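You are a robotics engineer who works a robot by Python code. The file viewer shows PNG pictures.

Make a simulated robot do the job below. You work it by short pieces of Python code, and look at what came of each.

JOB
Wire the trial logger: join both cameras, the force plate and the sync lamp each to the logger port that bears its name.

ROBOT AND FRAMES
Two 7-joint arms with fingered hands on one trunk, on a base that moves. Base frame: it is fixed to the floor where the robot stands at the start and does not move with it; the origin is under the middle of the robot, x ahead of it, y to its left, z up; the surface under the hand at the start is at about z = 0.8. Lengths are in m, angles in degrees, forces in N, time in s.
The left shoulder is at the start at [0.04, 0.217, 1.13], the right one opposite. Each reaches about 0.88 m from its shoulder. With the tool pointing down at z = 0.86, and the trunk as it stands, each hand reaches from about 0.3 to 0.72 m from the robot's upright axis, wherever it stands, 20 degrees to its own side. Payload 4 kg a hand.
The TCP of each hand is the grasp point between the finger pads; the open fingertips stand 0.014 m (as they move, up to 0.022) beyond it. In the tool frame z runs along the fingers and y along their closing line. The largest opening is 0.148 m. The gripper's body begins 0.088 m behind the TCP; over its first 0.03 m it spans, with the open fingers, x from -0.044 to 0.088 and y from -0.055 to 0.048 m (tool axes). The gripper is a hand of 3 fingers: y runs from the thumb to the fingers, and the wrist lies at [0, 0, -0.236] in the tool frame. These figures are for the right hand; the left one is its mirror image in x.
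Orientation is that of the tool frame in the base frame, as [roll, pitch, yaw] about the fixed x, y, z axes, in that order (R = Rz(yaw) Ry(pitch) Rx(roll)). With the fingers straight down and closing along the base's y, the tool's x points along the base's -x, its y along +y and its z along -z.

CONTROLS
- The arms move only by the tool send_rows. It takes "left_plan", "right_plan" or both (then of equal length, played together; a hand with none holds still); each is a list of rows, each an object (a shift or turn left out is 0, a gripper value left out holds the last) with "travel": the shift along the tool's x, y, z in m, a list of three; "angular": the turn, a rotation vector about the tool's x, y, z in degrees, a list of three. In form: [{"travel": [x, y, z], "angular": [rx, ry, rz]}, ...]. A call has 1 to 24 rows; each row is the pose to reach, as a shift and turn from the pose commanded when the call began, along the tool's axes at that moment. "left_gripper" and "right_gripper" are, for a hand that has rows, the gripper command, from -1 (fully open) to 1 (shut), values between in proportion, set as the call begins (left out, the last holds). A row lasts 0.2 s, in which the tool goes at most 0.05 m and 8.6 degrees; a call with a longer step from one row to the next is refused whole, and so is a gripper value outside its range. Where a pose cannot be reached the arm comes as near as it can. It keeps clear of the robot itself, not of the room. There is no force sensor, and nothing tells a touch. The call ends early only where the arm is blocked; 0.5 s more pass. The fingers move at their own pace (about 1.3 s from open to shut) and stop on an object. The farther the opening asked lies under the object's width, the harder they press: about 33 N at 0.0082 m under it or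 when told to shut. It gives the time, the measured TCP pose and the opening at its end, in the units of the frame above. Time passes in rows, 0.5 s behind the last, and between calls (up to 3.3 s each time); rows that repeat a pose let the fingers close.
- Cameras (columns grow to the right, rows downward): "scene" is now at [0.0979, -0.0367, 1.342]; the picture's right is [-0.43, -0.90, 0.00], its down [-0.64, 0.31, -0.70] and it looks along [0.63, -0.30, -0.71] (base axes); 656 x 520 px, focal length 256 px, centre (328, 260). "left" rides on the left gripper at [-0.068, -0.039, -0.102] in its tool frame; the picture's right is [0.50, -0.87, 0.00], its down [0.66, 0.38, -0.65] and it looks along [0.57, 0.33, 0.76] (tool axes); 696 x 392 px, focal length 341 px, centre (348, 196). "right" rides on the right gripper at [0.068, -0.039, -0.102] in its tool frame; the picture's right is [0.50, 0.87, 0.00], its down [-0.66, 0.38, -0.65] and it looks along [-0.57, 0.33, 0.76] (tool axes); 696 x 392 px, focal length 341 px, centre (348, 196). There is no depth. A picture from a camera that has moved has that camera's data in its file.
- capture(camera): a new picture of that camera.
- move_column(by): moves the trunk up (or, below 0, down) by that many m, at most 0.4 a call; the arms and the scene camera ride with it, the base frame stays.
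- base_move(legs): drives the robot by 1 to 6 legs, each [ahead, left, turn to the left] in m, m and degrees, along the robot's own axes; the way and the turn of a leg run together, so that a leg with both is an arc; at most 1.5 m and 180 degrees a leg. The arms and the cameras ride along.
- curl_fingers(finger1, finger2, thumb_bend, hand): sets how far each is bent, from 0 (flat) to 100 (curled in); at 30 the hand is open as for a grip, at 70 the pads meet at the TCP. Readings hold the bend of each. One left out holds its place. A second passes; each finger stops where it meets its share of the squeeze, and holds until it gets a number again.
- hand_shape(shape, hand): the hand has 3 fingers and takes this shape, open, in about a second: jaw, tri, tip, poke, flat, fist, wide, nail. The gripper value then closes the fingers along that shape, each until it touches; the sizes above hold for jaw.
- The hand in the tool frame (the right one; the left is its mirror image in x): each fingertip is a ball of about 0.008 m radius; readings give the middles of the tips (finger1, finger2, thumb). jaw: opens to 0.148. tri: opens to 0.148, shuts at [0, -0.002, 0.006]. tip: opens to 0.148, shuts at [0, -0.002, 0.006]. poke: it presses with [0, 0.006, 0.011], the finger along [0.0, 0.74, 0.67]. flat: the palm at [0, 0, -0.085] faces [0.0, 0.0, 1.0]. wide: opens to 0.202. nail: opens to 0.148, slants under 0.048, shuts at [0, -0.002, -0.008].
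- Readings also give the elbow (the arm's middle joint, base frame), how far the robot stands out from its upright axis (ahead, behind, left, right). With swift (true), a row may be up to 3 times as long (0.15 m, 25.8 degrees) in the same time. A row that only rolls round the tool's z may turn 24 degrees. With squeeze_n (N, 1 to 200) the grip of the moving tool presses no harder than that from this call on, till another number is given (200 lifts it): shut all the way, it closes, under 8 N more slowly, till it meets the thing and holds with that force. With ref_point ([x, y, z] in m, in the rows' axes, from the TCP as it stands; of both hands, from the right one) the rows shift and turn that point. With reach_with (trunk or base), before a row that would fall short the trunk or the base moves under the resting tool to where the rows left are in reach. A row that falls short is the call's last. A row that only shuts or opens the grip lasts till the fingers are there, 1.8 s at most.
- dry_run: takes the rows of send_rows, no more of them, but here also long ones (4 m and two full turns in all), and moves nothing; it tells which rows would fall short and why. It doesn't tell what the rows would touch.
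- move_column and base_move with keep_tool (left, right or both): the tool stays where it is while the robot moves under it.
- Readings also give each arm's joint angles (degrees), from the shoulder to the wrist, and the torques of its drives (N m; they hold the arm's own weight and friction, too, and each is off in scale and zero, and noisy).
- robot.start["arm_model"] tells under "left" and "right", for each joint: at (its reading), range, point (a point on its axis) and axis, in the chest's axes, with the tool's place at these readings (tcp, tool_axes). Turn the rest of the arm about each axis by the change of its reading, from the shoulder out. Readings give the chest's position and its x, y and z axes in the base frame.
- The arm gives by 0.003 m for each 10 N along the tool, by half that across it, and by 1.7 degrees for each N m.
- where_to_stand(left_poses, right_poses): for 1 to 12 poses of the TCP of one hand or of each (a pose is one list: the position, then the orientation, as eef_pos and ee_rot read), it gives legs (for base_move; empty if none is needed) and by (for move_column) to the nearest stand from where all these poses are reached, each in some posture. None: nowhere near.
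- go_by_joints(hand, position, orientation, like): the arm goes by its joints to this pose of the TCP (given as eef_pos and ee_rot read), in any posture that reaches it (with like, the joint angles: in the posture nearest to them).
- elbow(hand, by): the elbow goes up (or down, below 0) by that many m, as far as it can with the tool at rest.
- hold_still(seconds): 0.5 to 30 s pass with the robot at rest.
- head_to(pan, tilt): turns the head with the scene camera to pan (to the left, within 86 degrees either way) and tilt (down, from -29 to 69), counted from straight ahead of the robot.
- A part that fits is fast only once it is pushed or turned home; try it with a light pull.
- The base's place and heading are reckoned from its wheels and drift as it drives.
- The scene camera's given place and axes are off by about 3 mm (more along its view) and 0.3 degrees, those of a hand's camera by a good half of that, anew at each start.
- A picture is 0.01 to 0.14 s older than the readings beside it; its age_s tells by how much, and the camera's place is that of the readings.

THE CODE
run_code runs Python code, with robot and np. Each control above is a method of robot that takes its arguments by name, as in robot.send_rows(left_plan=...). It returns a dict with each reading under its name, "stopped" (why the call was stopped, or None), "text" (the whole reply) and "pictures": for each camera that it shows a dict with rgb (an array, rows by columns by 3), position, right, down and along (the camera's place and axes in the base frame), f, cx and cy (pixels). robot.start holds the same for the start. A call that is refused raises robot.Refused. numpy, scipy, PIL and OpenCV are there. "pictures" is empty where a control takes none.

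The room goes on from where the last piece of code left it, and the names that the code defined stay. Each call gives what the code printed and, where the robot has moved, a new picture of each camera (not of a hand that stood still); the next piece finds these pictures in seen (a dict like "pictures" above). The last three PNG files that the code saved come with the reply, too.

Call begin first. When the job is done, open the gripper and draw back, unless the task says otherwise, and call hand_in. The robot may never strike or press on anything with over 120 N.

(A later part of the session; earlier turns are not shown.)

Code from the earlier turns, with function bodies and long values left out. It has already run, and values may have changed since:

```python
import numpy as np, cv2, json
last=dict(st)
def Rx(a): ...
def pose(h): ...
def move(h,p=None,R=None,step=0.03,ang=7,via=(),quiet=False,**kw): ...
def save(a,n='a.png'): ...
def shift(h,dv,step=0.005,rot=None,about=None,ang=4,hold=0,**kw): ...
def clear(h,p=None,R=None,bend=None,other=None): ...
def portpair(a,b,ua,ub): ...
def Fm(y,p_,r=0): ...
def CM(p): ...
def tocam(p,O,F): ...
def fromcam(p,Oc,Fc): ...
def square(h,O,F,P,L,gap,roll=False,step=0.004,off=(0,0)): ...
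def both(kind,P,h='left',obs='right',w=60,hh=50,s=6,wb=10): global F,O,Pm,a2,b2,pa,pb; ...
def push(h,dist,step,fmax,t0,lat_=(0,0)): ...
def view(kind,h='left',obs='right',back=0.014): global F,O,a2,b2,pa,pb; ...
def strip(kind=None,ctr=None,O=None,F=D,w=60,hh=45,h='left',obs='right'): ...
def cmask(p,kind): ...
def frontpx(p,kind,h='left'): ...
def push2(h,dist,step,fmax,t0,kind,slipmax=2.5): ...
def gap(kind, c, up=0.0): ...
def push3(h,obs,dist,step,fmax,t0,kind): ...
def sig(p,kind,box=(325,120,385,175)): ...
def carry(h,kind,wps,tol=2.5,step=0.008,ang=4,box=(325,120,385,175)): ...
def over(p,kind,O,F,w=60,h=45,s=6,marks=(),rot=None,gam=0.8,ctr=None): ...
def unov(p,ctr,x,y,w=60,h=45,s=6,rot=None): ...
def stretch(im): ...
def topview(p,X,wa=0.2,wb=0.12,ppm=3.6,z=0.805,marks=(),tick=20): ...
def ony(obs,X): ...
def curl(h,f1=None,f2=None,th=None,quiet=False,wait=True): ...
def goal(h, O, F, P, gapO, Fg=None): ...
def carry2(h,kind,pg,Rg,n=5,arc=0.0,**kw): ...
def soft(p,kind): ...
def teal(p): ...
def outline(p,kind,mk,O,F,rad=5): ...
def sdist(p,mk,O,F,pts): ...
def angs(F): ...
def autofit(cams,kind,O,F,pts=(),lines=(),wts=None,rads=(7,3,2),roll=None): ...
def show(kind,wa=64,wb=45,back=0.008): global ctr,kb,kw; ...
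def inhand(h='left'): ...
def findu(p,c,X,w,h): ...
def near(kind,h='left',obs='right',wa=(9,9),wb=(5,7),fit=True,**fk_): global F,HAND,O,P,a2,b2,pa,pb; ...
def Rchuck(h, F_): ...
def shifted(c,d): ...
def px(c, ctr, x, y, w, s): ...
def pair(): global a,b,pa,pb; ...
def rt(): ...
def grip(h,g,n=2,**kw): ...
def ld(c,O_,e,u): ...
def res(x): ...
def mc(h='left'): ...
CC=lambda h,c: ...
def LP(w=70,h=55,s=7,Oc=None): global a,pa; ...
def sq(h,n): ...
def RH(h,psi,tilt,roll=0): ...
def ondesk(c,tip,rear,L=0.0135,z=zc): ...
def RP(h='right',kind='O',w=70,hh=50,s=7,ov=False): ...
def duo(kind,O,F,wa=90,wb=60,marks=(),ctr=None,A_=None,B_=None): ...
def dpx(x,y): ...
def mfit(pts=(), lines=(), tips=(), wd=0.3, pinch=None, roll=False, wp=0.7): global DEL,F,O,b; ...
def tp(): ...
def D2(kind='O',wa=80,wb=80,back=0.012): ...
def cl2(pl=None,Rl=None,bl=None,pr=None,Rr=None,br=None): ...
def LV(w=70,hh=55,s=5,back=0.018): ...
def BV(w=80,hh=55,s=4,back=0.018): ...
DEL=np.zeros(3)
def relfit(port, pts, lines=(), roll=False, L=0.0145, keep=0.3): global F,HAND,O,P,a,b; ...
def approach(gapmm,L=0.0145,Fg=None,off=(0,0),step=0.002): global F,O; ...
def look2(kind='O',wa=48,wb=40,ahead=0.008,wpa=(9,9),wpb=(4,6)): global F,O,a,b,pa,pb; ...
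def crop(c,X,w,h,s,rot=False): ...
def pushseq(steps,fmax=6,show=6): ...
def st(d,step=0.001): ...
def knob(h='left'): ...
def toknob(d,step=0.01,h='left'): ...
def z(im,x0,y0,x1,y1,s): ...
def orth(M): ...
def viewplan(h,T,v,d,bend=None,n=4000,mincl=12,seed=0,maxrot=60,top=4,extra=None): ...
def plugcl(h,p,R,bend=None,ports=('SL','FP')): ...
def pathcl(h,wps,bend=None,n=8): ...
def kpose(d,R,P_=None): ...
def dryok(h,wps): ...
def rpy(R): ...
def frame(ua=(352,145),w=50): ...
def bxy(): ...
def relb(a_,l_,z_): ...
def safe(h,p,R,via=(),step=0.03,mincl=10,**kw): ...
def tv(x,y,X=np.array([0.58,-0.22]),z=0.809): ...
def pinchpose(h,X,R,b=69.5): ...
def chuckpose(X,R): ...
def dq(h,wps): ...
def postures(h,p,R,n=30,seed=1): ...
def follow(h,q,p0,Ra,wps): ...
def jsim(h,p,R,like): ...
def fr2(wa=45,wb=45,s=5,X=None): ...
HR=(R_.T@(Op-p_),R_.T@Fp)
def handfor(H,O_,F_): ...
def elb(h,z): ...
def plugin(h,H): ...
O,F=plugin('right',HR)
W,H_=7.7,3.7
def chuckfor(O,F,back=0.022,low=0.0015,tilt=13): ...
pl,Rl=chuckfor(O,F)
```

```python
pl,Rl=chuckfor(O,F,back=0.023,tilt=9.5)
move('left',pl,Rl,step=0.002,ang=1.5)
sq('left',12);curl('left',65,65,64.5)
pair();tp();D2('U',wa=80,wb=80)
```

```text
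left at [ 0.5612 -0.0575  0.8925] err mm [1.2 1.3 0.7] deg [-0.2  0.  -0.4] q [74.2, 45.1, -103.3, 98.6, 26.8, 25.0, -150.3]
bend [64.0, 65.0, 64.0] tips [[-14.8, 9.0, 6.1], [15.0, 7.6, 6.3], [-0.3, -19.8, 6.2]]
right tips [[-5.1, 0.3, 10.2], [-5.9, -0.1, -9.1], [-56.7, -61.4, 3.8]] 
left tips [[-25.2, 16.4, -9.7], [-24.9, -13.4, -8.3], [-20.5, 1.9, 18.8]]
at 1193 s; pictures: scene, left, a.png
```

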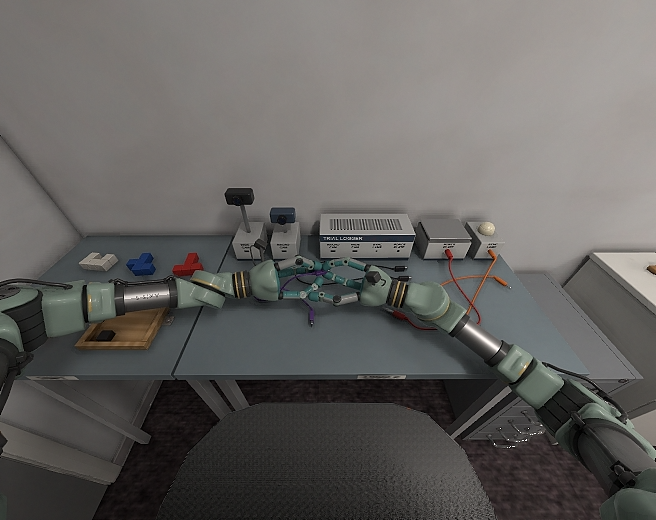

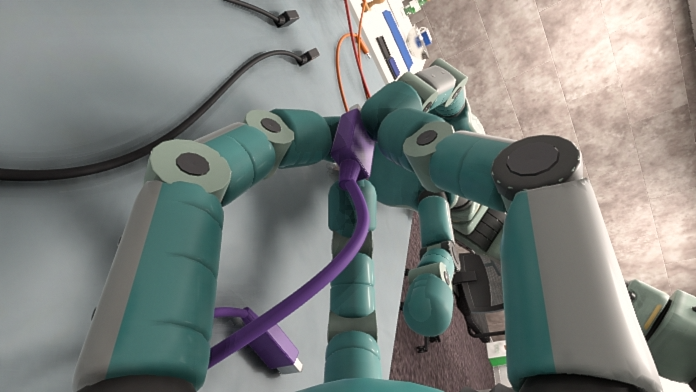

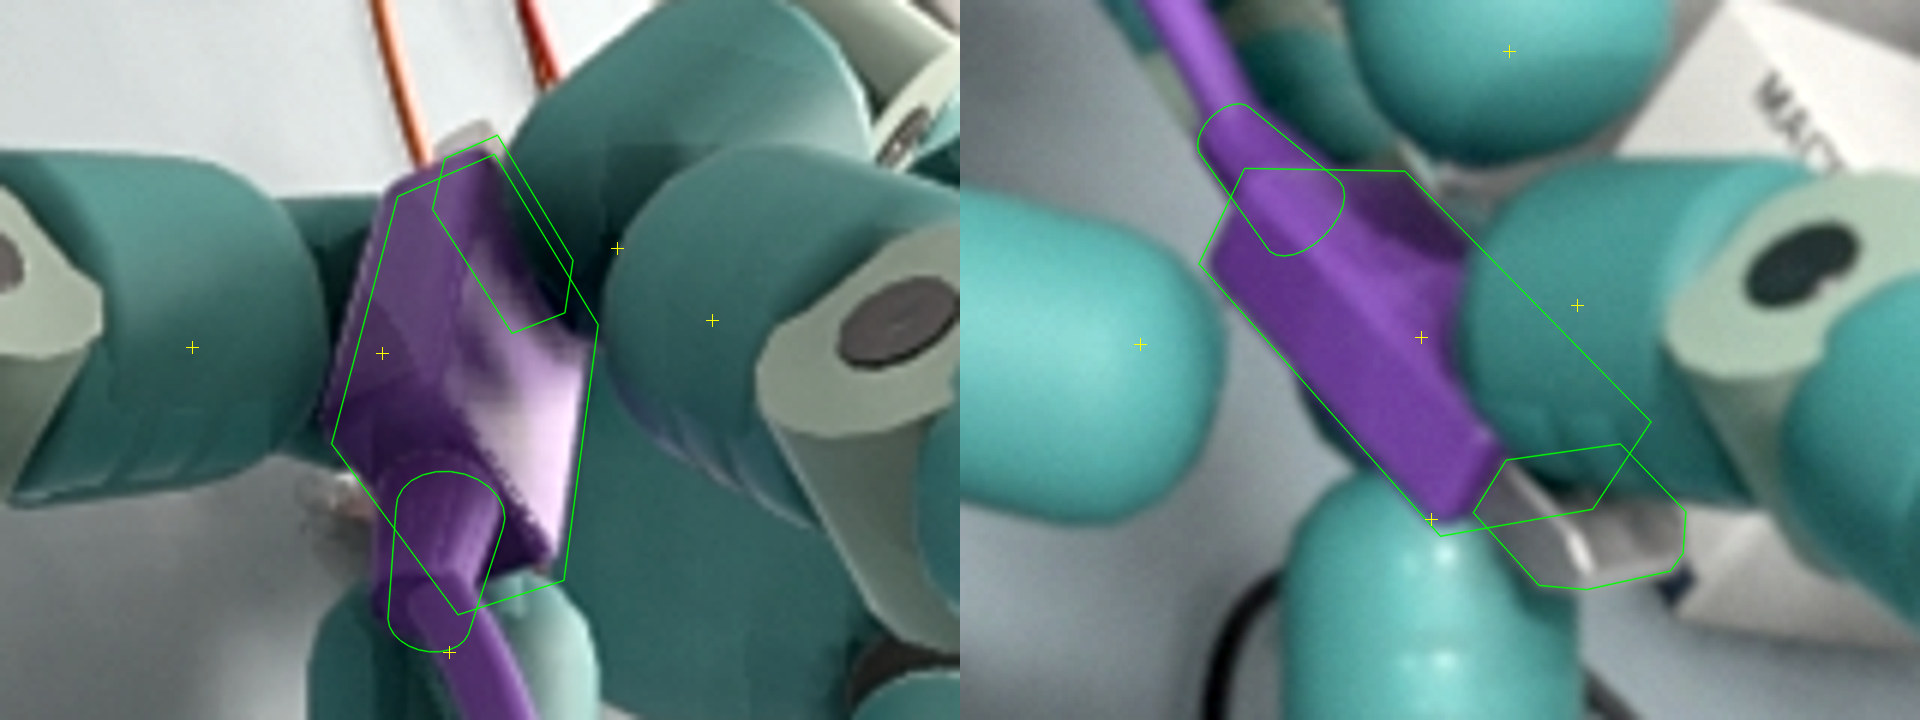

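```python
ims=[fr2(s=5)]
curl('left',66.3,66.3,67);ims.append(fr2(s=5))
curl('left',67.3,67.3,69);ims.append(fr2(s=5))
save(np.hstack(ims));tp();print(last['right_fingertips'])
```

```text
bend [66.0, 66.0, 67.0] tips [[-12.6, 8.3, 6.7], [11.2, 7.6, 6.3], [0.4, -13.0, 6.3]]
bend [66.0, 66.0, 69.0] tips [[-12.5, 7.4, 7.0], [13.6, 7.2, 7.1], [-0.3, -10.6, 7.7]]
right tips [[-3.8, -0.2, 9.6], [-5.1, -1.2, -10.0], [-55.9, -62.6, 2.8]] 
left tips [[-24.4, 14.3, -8.2], [-24.4, -11.8, -8.0], [-20.9, 2.0, 9.4]]
[[0.0113, 0.0058, 0.0073], [-0.0084, 0.0054, 0.0068], [-0.0005, -0.0749, 0.006]]
at 1197 s; pictures: scene, right, left, a.png
```

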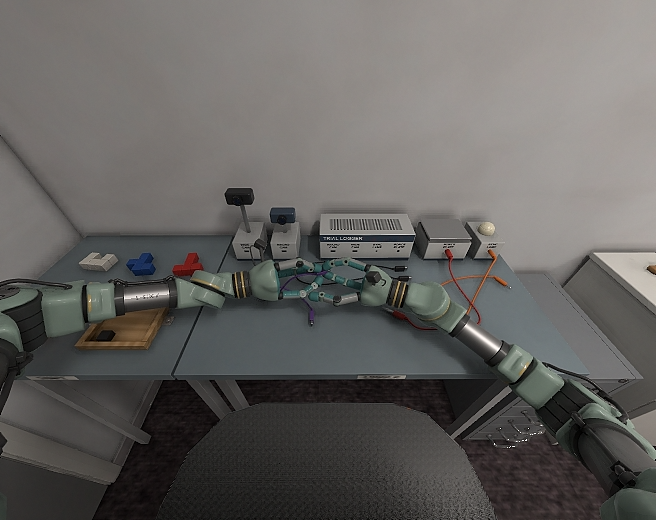

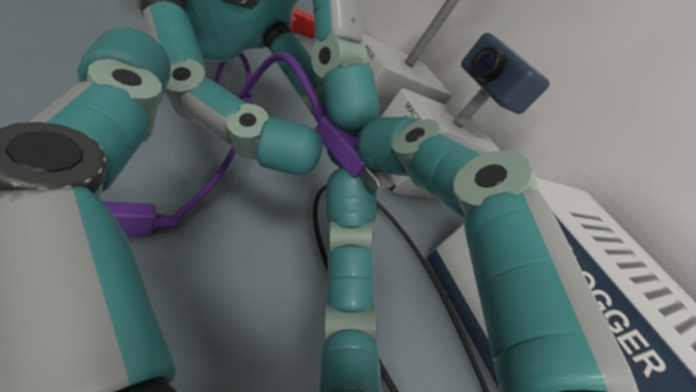

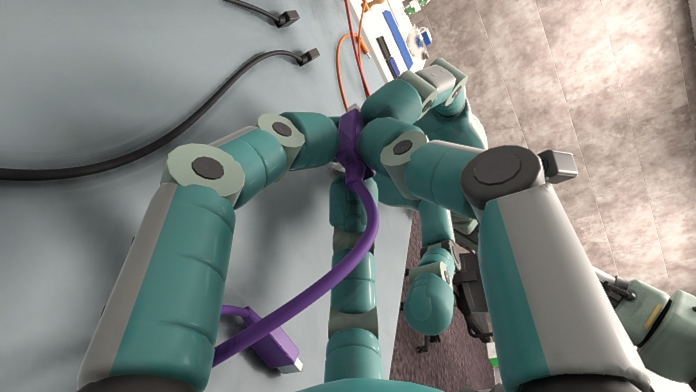

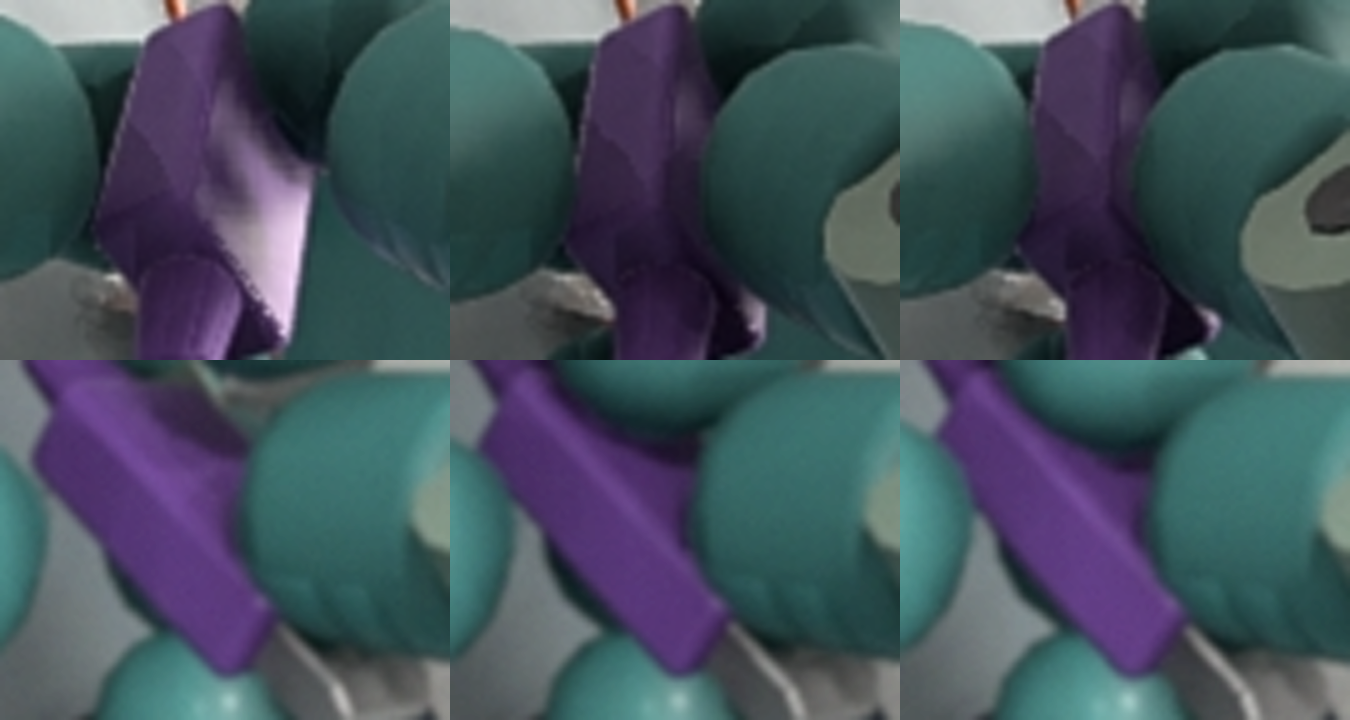

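```python
ims=[]
curl('right',66.5,66.5);ims.append(fr2(s=5))
curl('right',63,63);ims.append(fr2(s=5))
curl('right',58,58);ims.append(fr2(s=5))
save(np.hstack(ims));print(last['left_fingertips'])
```

```text
bend [67.0, 65.0, 28.0] tips [[10.3, 8.1, 7.5], [-14.0, 7.8, 7.8], [0.3, -97.6, -0.4]]
bend [63.0, 63.0, 28.0] tips [[18.1, 9.8, 5.3], [-17.9, 9.8, 6.1], [0.3, -97.6, -0.4]]
bend [57.0, 57.0, 28.0] tips [[27.8, 15.5, 6.2], [-28.0, 15.9, 7.0], [0.3, -96.1, -0.1]]
[[-0.0115, 0.0071, 0.0063], [0.0148, 0.0076, 0.0082], [-0.0003, -0.0078, 0.0061]]
at 1202 s; pictures: scene, right, left, a.png
```

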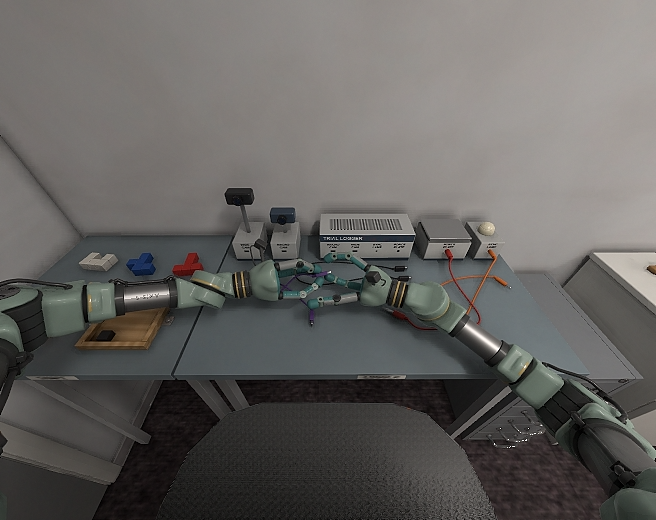

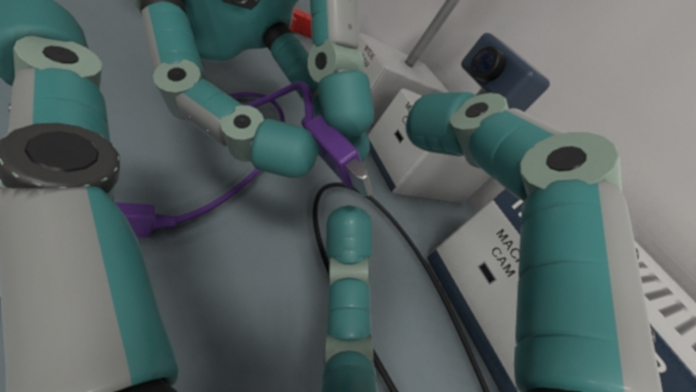

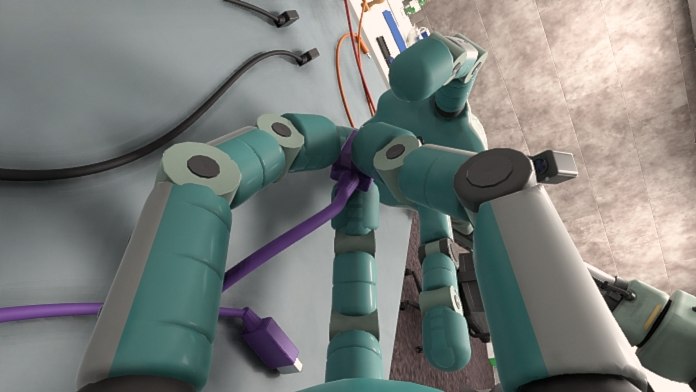

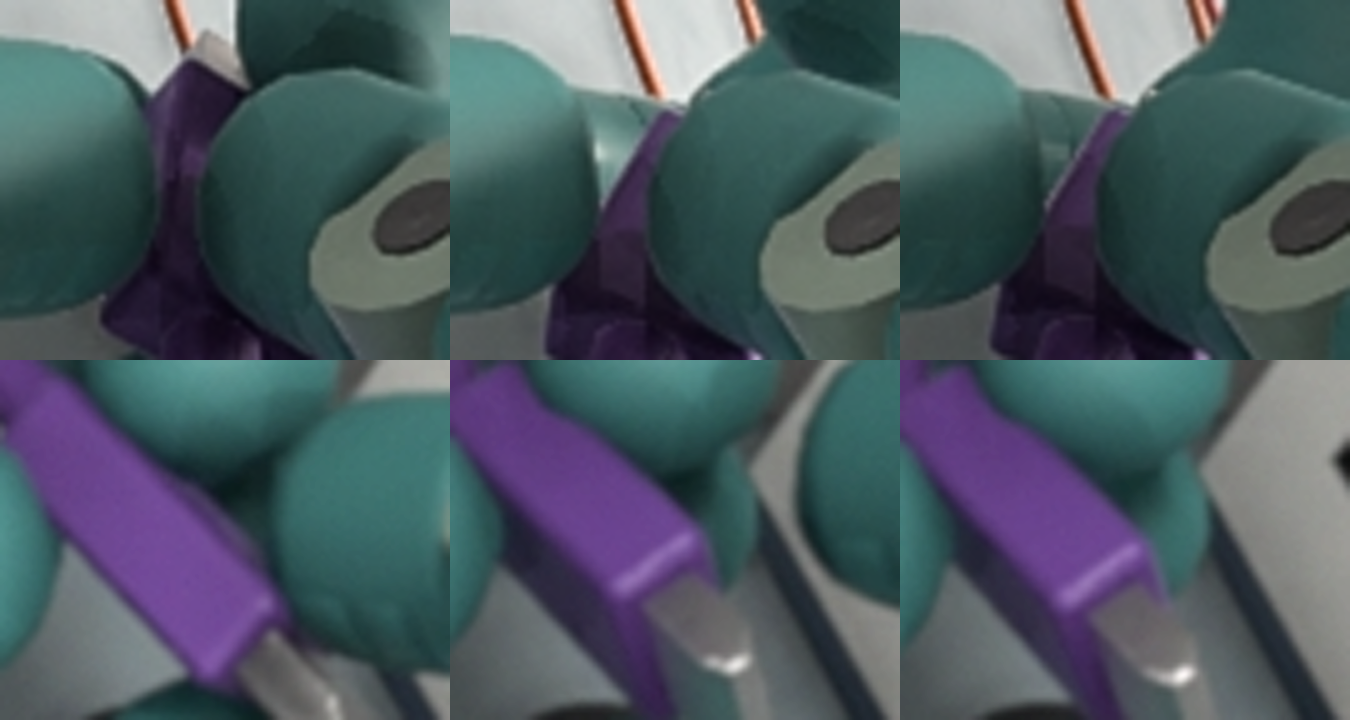

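```python
pair();F0_=F.copy();F=F0_@Rx(-50);D2('U',wa=80,wb=80);print(last['left_fingertips'],last['left_bend'])
```

```text
[[-0.0115, 0.0071, 0.0063], [0.0148, 0.0076, 0.0082], [-0.0003, -0.0078, 0.0061]] [67.0, 65.0, 70.0]
at 1203 s; pictures: scene, a.png
```

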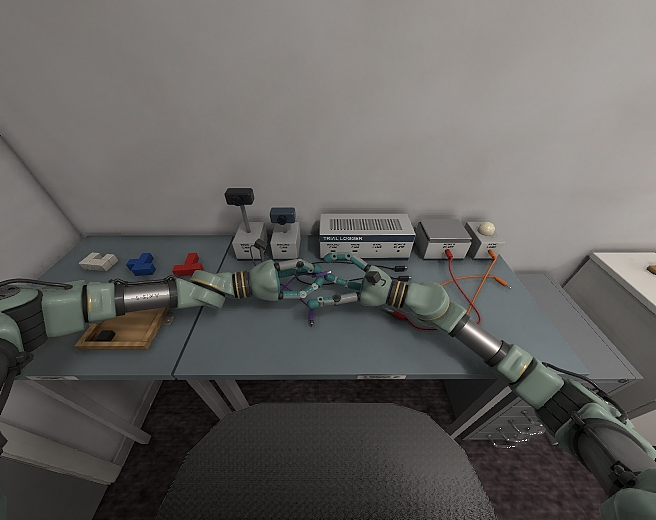

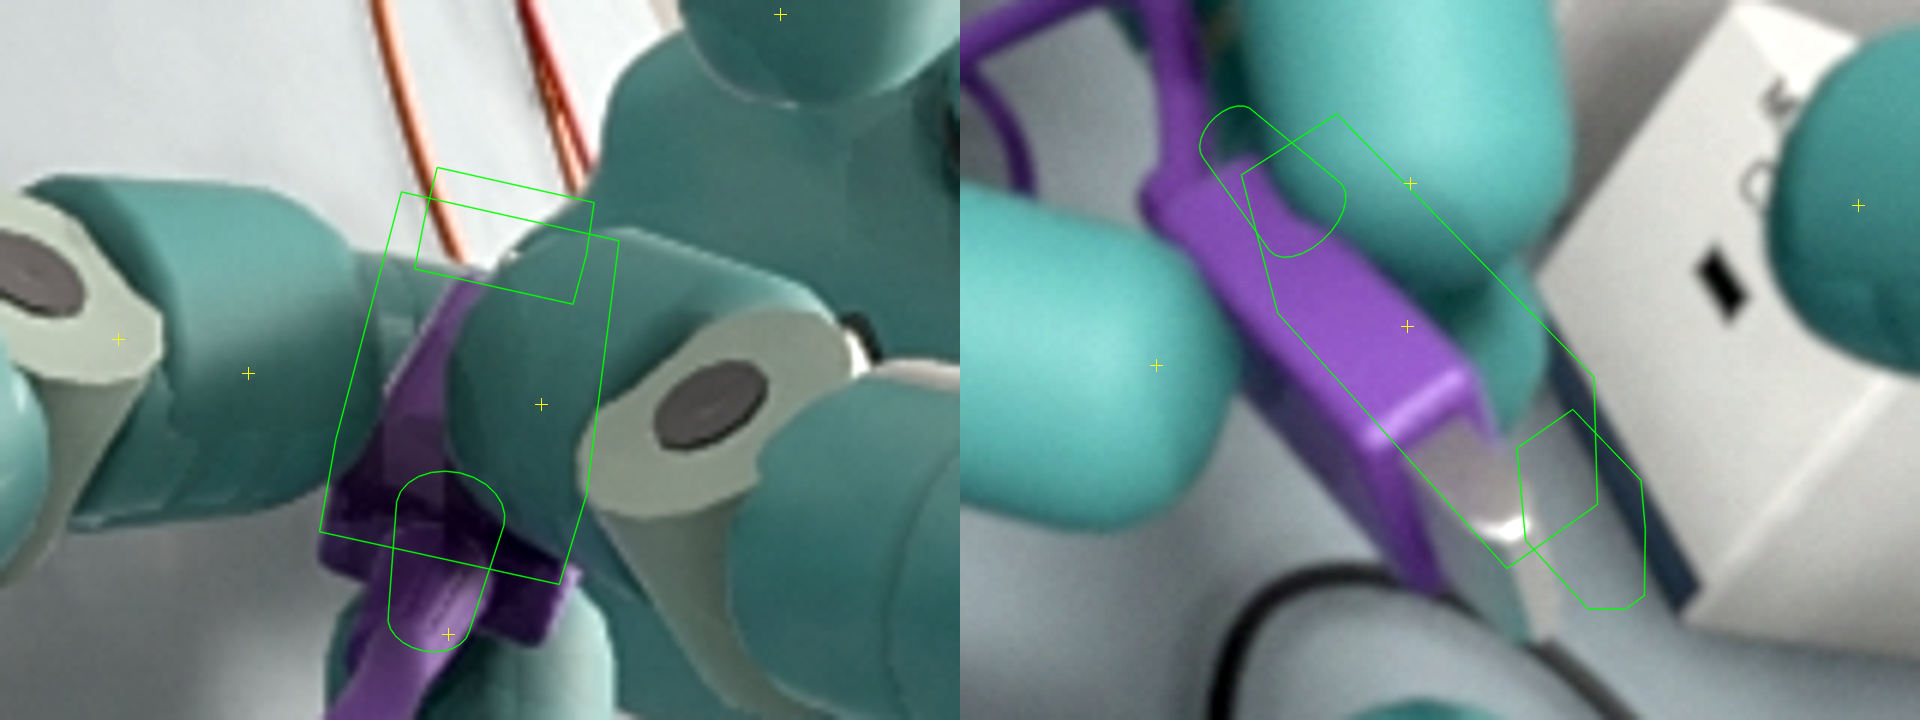

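```python
mfit(pts=[(330,505,(-27.7,W,H_),0.4),(322,562,(-27.7,W,-H_)),(578,575,(-27.7,-W,H_)),(548,640,(-27.7,-W,-H_)),(478,270,(-.3,W,H_),0.5),
 (1362,443,(-.3,-W,-H_)),(1468,372,(-.3,-W,H_)),(1428,592,(-.3,W,-H_)),(1143,205,(-27.7,-W,-H_)),(1252,157,(-27.7,-W,H_)),(1508,535,(9,-5.5,0),0.5),(1548,640,(9,5.5,0),0.5)],roll=True,wd=1.0)
D2('U',wa=80,wb=80);print('left tool axes in plug frame',np.round(F.T@pose('left')[1],2))
```

```text
d [ 1.1 -0.   0.1] dO [-8.7 -2.3 -0.1] ypr [-81.   10.3 -45. ] res [ 1.4 -1.5  1.5  0.5 -1.  -1.  -0.8  1.3 -0.3  0.5  0.6  0.2 -0.2  0.8 -0.6 -0.3  1.7  0.9 -1.2 -0.8  0.2 -0.8 -0.2 -0.9]
right tips [[4.4, -6.2, 29.5], [-6.0, 33.2, -8.6], [-52.5, -63.1, -52.8]] 
left tips [[-28.8, 15.7, 9.9], [-23.3, -0.8, -9.9], [-23.3, -2.1, 11.7]]
left tool axes in plug frame [[ 0.14 -0.27  0.95]
 [-0.66  0.69  0.3 ]
 [-0.74 -0.67 -0.08]]
at 1203 s; pictures: a.png
```

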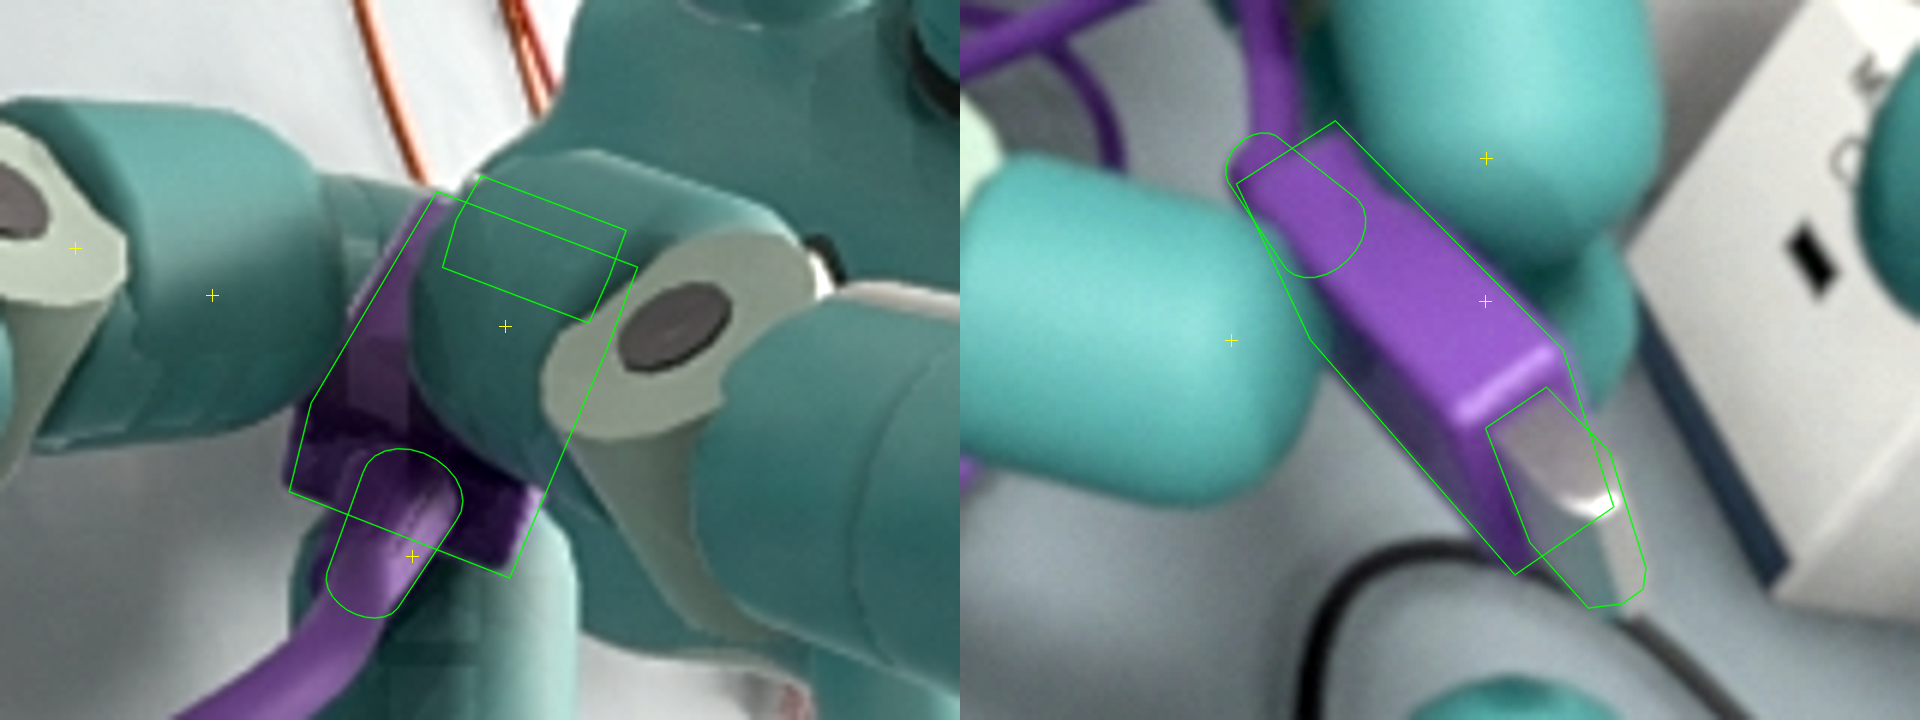

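```python
def inhand(h,O_,F_): p_,R_=pose(h);return (R_.T@(O_-p_-(DEL if h=='right' else 0)),R_.T@F_)
HL=inhand('left',O,F)
def rightfor(O_,F_,back=0.005):
    R=F_@HR[1].T;return pinchpose('right',O_-F_[:,0]*back,R,68)-DEL,R
for yy,rr in ((-72,0),(-72,-20),(-78,-30),(-81,-45)):
    Fg=Fm(yy,4,rr);pl_,Rl_=handfor(HL,O,Fg);pr_,Rr_=rightfor(O,Fg)
    print(yy,rr,[cl2(pl_,Rl_,None,pr_,Rr_,(bb,bb,28)) for bb in (60,67.5)],clear('left',pl_,Rl_)['desk'],clear('right',pr_,Rr_)['desk'],dq('left',[(pl_,Rl_)]),dq('right',[(pr_,Rr_)]))
```

```text
-72 0 [(np.float64(8.1), 23, 23), (np.float64(0.9), 23, 23)] 41 37 ok ok
-72 -20 [(np.float64(8.1), 23, 23), (np.float64(0.9), 23, 23)] 51 45 ok ok
-78 -30 [(np.float64(8.1), 23, 23), (np.float64(0.9), 23, 23)] 57 47 ok ok
-81 -45 [(np.float64(8.1), 23, 23), (np.float64(0.9), 23, 23)] 67 53 ok ok
at 1203 s; pictures: scene
```

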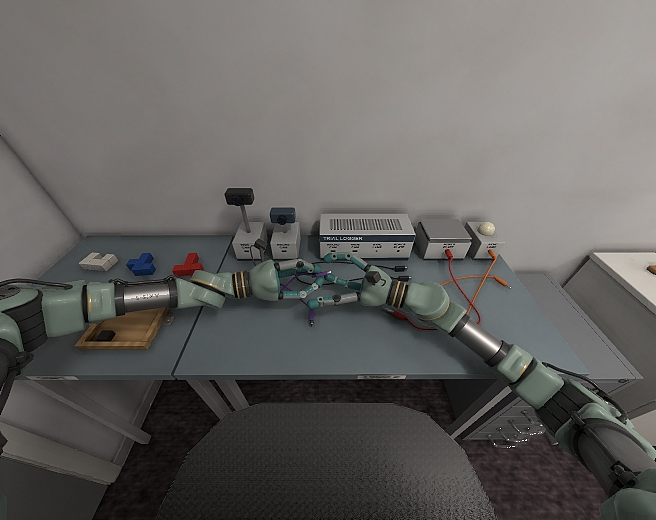

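```python
pr_,Rr_=rightfor(O,F,0.0045)
print(pathcl('right',[(pr_,Rr_)]))
if dryok('right',[(pr_,Rr_)]): move('right',pr_,Rr_,step=0.004,ang=3)
curl('right',63,63);pair();tp();D2('U',wa=80,wb=80)
```

```text
{'desk': 33, 'L1': 106, 'other': 16}
right at [ 0.5519 -0.0863  0.8975] err mm [ 1.8  1.6 -2.1] deg [ 0.   0.  -0.1] q [64.0, 36.5, -67.0, 112.8, -130.6, 59.4, -67.0]
bend [63.0, 63.0, 28.0] tips [[19.2, 10.6, 6.4], [-18.0, 9.9, 5.9], [0.3, -96.1, -0.1]]
right tips [[-3.1, 6.5, 19.4], [-3.4, 5.7, -17.8], [-70.1, -76.9, 0.7]] 
left tips [[-28.7, 15.7, 10.0], [-23.3, -0.8, -9.8], [-23.3, -2.0, 11.8]]
at 1210 s; pictures: scene, right, a.png
```

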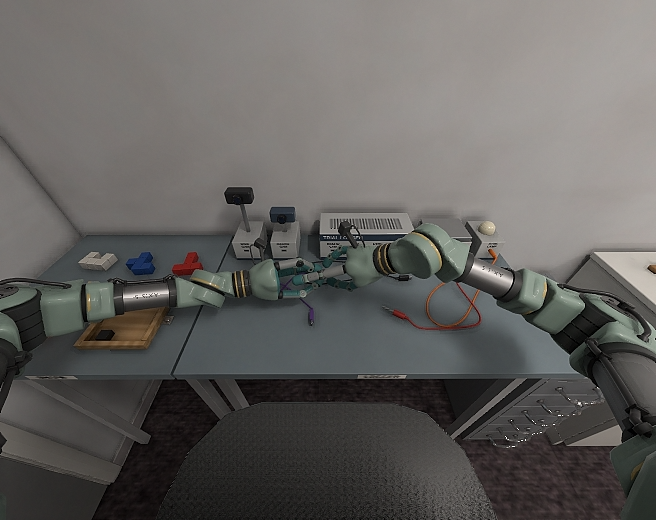

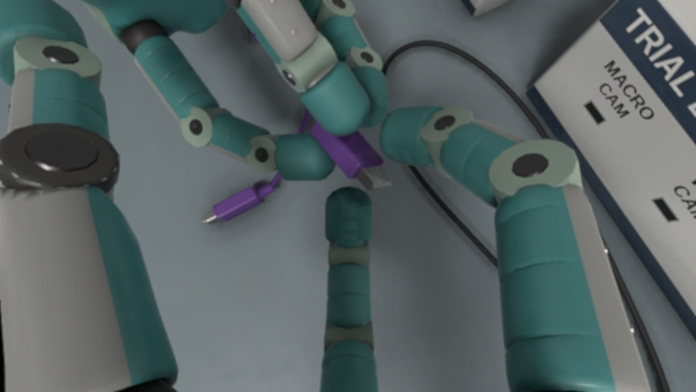

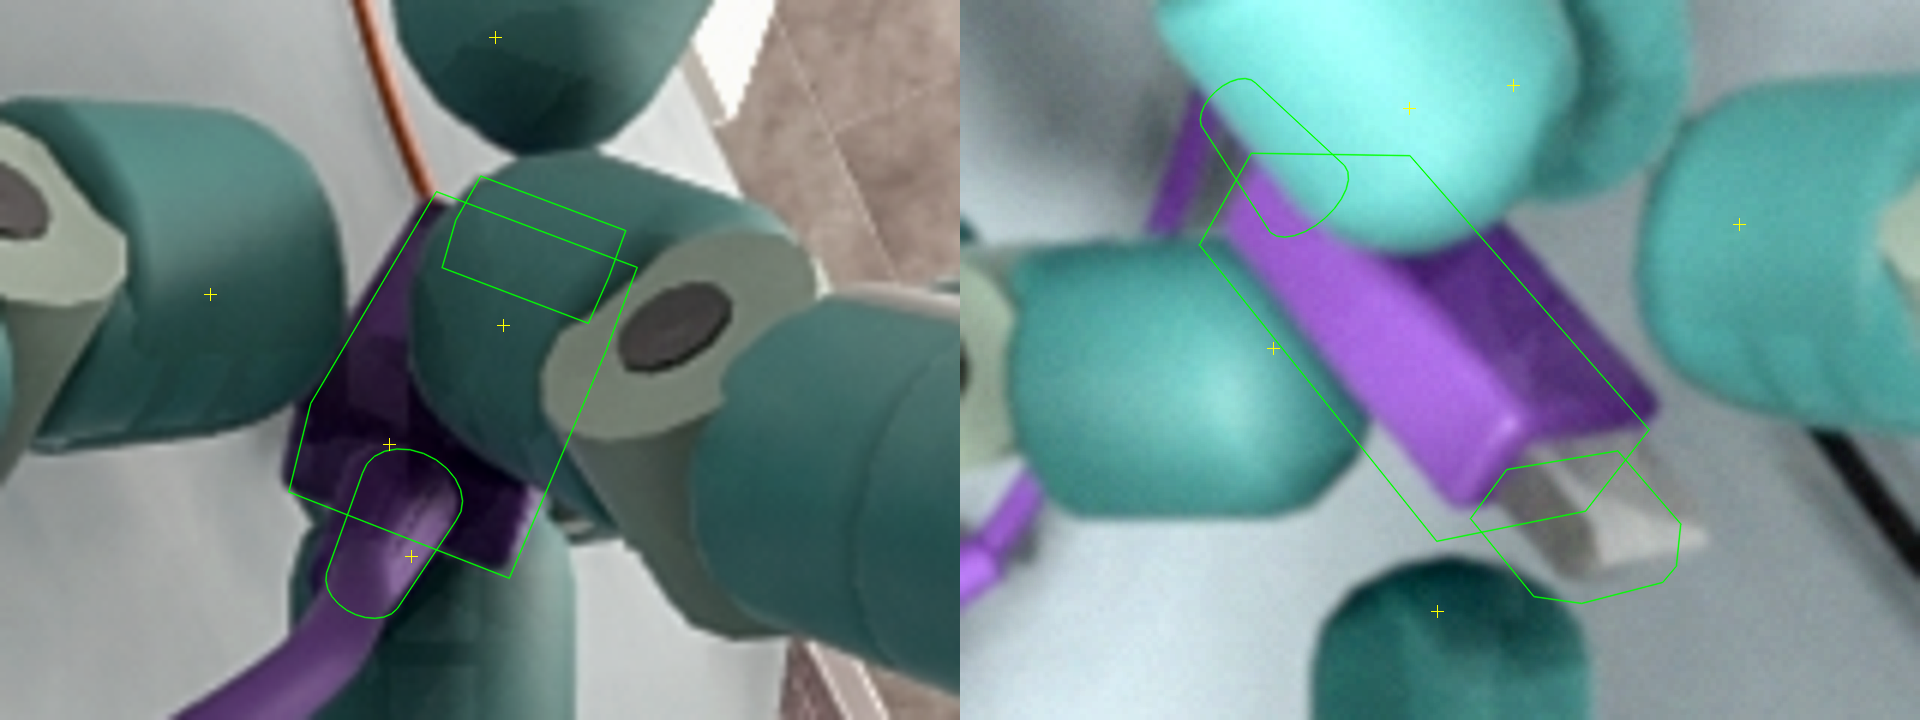

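```python
mfit(pts=[(283,482,(-27.7,W,-H_)),(540,495,(-27.7,-W,H_)),(510,562,(-27.7,-W,-H_)),(440,197,(-.3,W,H_),0.5),
 (1462,505,(-.3,-W,-H_)),(1520,420,(-.3,-W,H_)),(1658,403,(-.3,W,H_)),(1222,228,(-27.7,-W,-H_)),(1590,573,(9,-5.5,0),0.7),(1703,540,(9,5.5,0),0.7)],roll=True,wd=0.5)
pr_,Rr_=rightfor(O,F,0.0045)
move('right',pr_,Rr_,step=0.002,ang=2)
curl('right',66,66);pair();tp();D2('U',wa=80,wb=80)
```

```text
d [-0.8  0.7  0.7] dO [1.2 1.5 1. ] ypr [-80.2  10.9 -44.6] res [ 1.4  0.2 -0.7 -0.9 -0.7  1.1 -0.2 -0.9 -0.4  0.4 -0.4  0.6  0.2 -0.3  0.  -0.4  1.2 -0.7 -0.5  0.2]
right tips [[-2.2, 5.5, 17.6], [-3.1, 4.3, -19.6], [-69.7, -77.9, 1.0]] 
left tips [[-27.3, 15.8, 8.6], [-22.2, -0.9, -11.2], [-21.8, -1.9, 10.5]]
right at [ 0.5494 -0.0863  0.9025] err mm [-2.6  0.8  2.7] deg [-0.   0.1  0.3] q [64.7, 36.8, -67.2, 112.8, -129.3, 59.3, -68.9]
bend [66.0, 66.0, 28.0] tips [[13.9, 7.8, 6.1], [-13.0, 8.3, 6.2], [-0.4, -97.4, 0.2]]
right tips [[-3.8, -2.3, 14.2], [-3.6, -1.8, -12.7], [-69.8, -84.4, -0.3]] 
left tips [[-27.3, 15.8, 8.6], [-22.2, -0.9, -11.2], [-21.8, -1.9, 10.5]]
at 1213 s; pictures: scene, right, a.png
```

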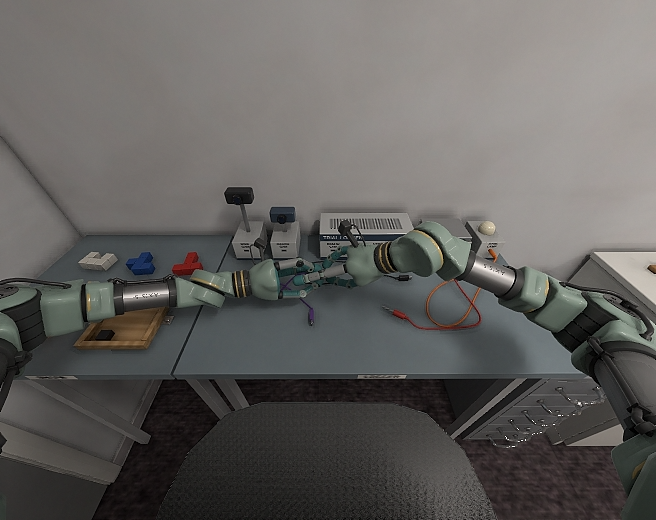

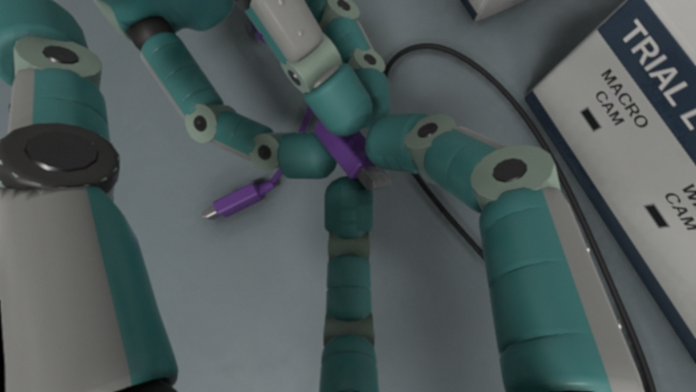

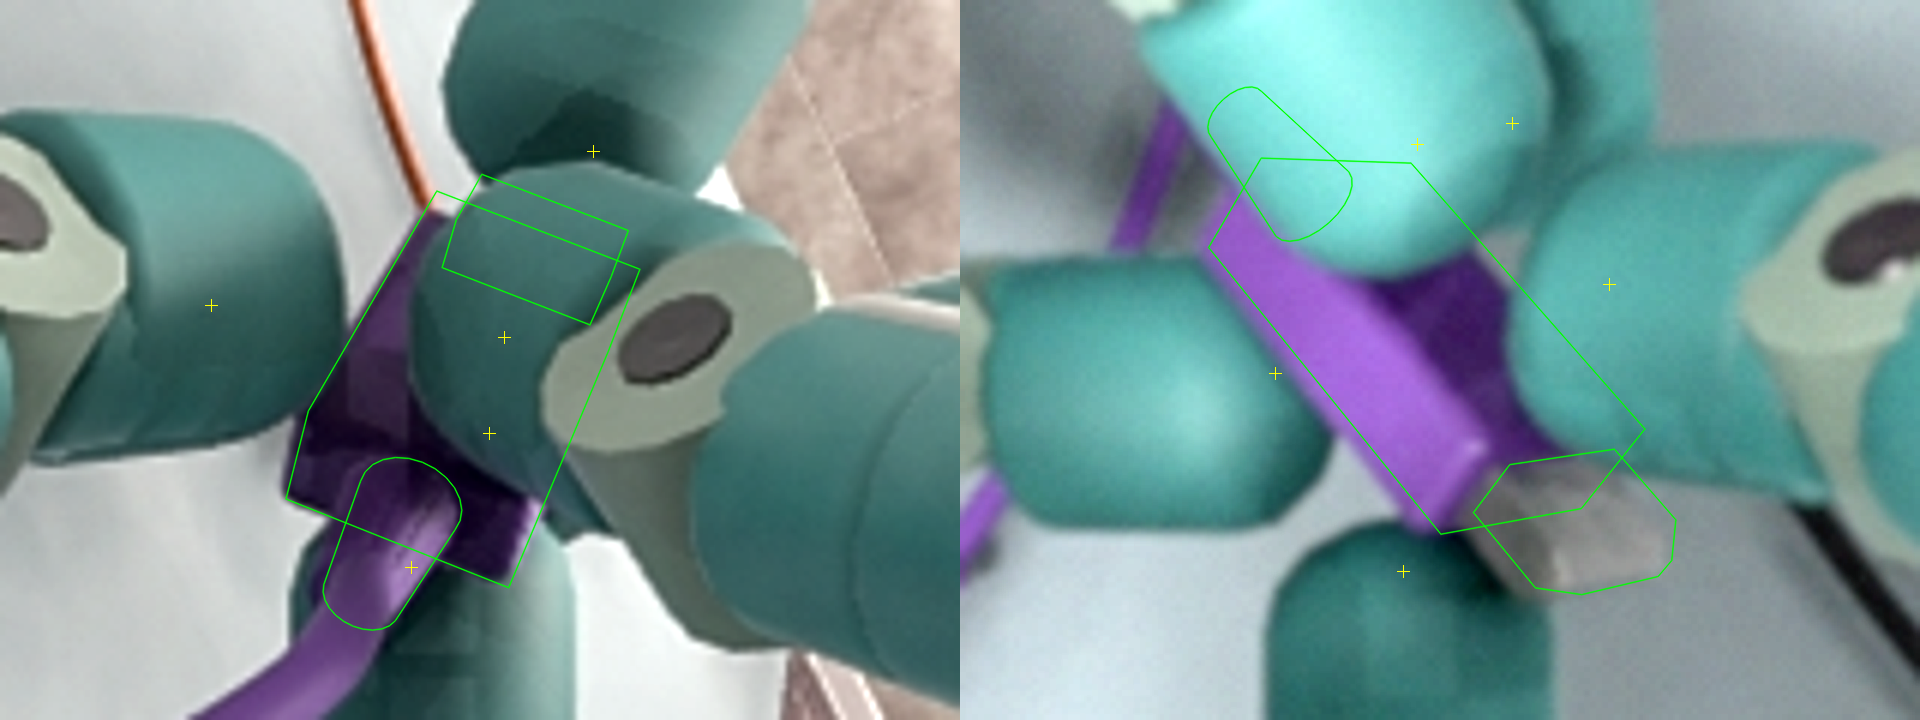

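```python
ims=[]
curl('right',68,68);ims.append(fr2(s=5));curl('right',70,70);ims.append(fr2(s=5))
curl('left',64,64,66);ims.append(fr2(s=5));curl('left',61,61,58);ims.append(fr2(s=5))
save(np.hstack(ims));print(last['right_fingertips'])
```

```text
bend [68.0, 68.0, 28.0] tips [[11.1, 4.8, 6.1], [-9.5, 5.4, 6.3], [-0.4, -97.4, 0.2]]
bend [68.0, 68.0, 28.0] tips [[9.9, 5.3, 6.7], [-10.2, 4.0, 6.8], [-0.4, -97.4, 0.2]]
bend [64.0, 64.0, 66.0] tips [[-16.8, 10.5, 6.3], [16.1, 7.1, 6.9], [-0.1, -15.7, 6.1]]
bend [61.0, 61.0, 57.0] tips [[-20.7, 11.9, 5.9], [20.9, 12.1, 5.8], [0.1, -32.4, 5.1]]
[[0.0094, 0.0064, 0.0079], [-0.0099, 0.005, 0.0065], [0.0, -0.097, -0.0005]]
at 1221 s; pictures: scene, left, a.png
```

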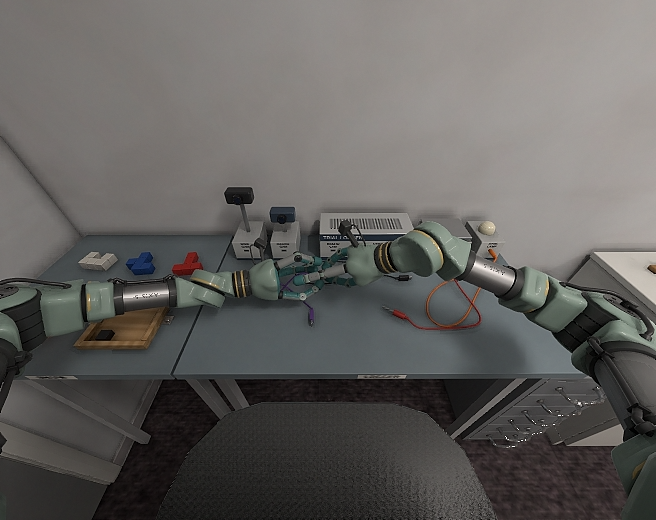

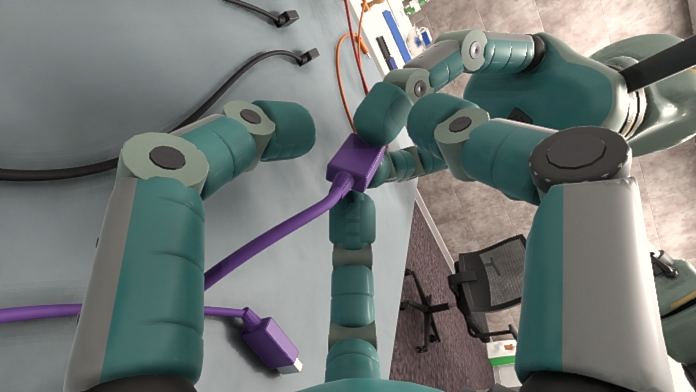

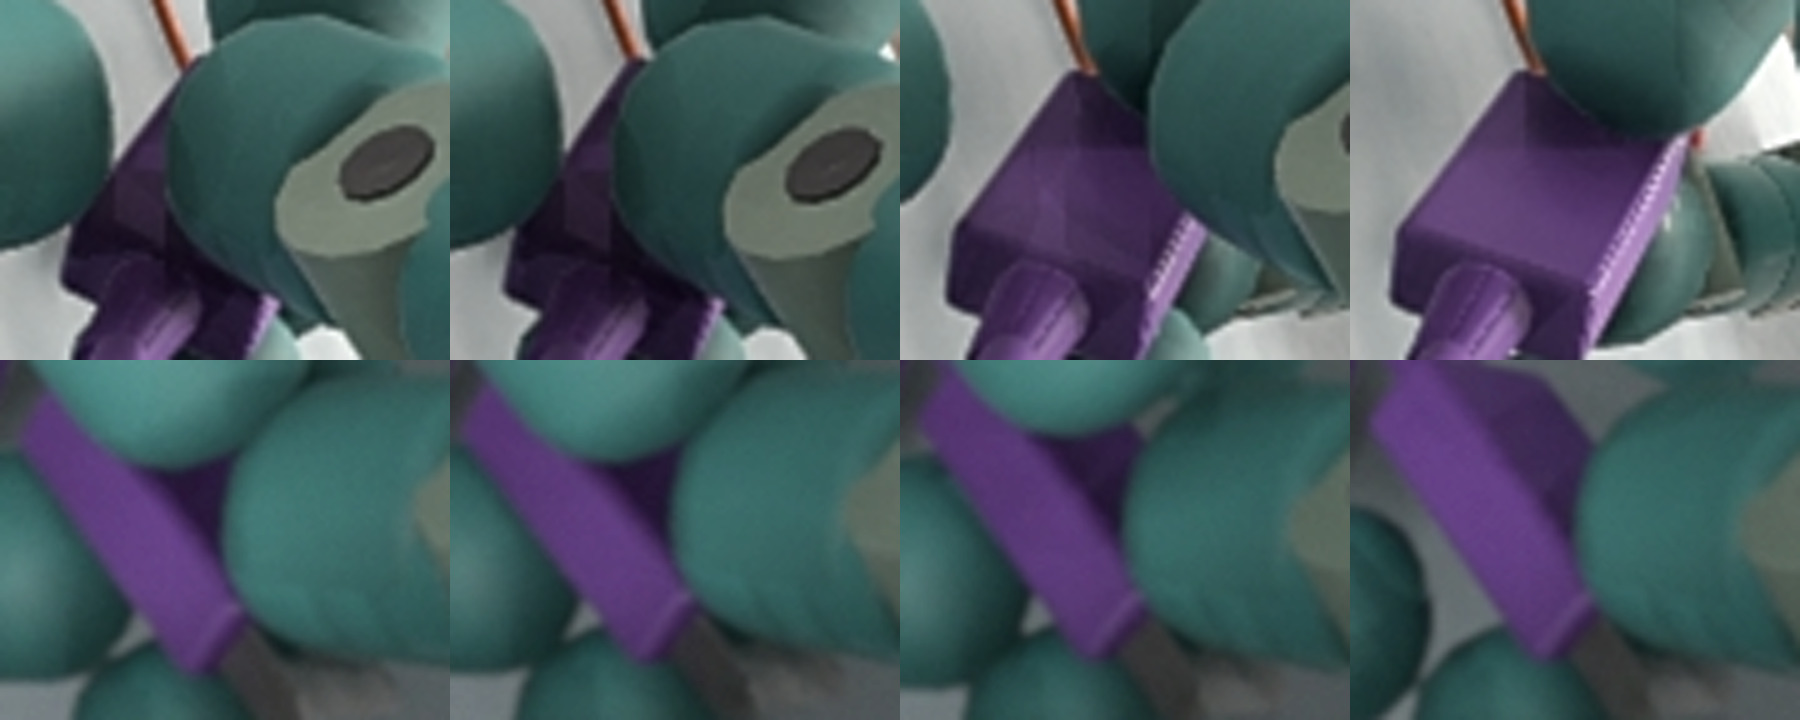

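```python
HR2=inhand('right',O,F)
shift('left',-F[:,0]*0.014,step=0.004)
curl('left',60,60,55)
Fg=Fm(-72,2,0);Og=O+F[:,0]*0.004
pr_,Rr_=handfor(HR2,Og-DEL,Fg);print(pathcl('right',[(pr_,Rr_)]))
if dryok('right',[(pr_,Rr_)]): move('right',pr_,Rr_,step=0.004,ang=3)
O,F=plugin('right',HR2)
def sidefor(O,F,back=0.019,low=0.0007,tilt=15):
    R=F@Fm(0,0,0).T@RH('left',0,tilt);return O-F[:,0]*back-F[:,2]*low-R@np.array([0,0.0092,0.006]),R
pl,Rl=sidefor(O,F);print(cl2(pl,Rl),cl2(pl,Rl,(66,66,55)))
w=[(pl-F[:,0]*0.02,Rl),(pl-F[:,0]*0.004,Rl)]
if dryok('left',w): move('left',*w[1],via=w[:1],step=0.004,ang=2)
pair();tp();D2('U',wa=80,wb=80)
```

```text
bend [60.0, 60.0, 55.0] tips [[-23.1, 12.9, 6.6], [22.5, 13.1, 6.4], [-0.1, -34.8, 6.4]]
{'desk': 45, 'L1': 119, 'other': 19}
right at [ 0.5478 -0.0941  0.8963] err mm [-0.6  0.7  0.5] deg [-0.4 -0.1  0.2] q [67.5, 43.9, -97.0, 105.1, -110.5, -17.8, -85.1]
(np.float64(4.4), 15, 35) (np.float64(1.5), 23, 23)
left at [ 0.5516 -0.0644  0.9054] err mm [-0.9  0.3  0.3] deg [0.1 0.1 0.1] q [82.9, 45.5, -108.4, 105.2, 28.6, 13.9, -140.1]
right tips [[-4.5, 0.2, 9.7], [-4.4, -1.8, -9.6], [-67.4, -82.3, 0.1]] 
left tips [[-23.9, 22.2, -4.1], [-24.2, -23.4, -4.3], [-11.7, -0.9, 42.0]]
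at 1231 s; pictures: scene, right, left, a.png
```

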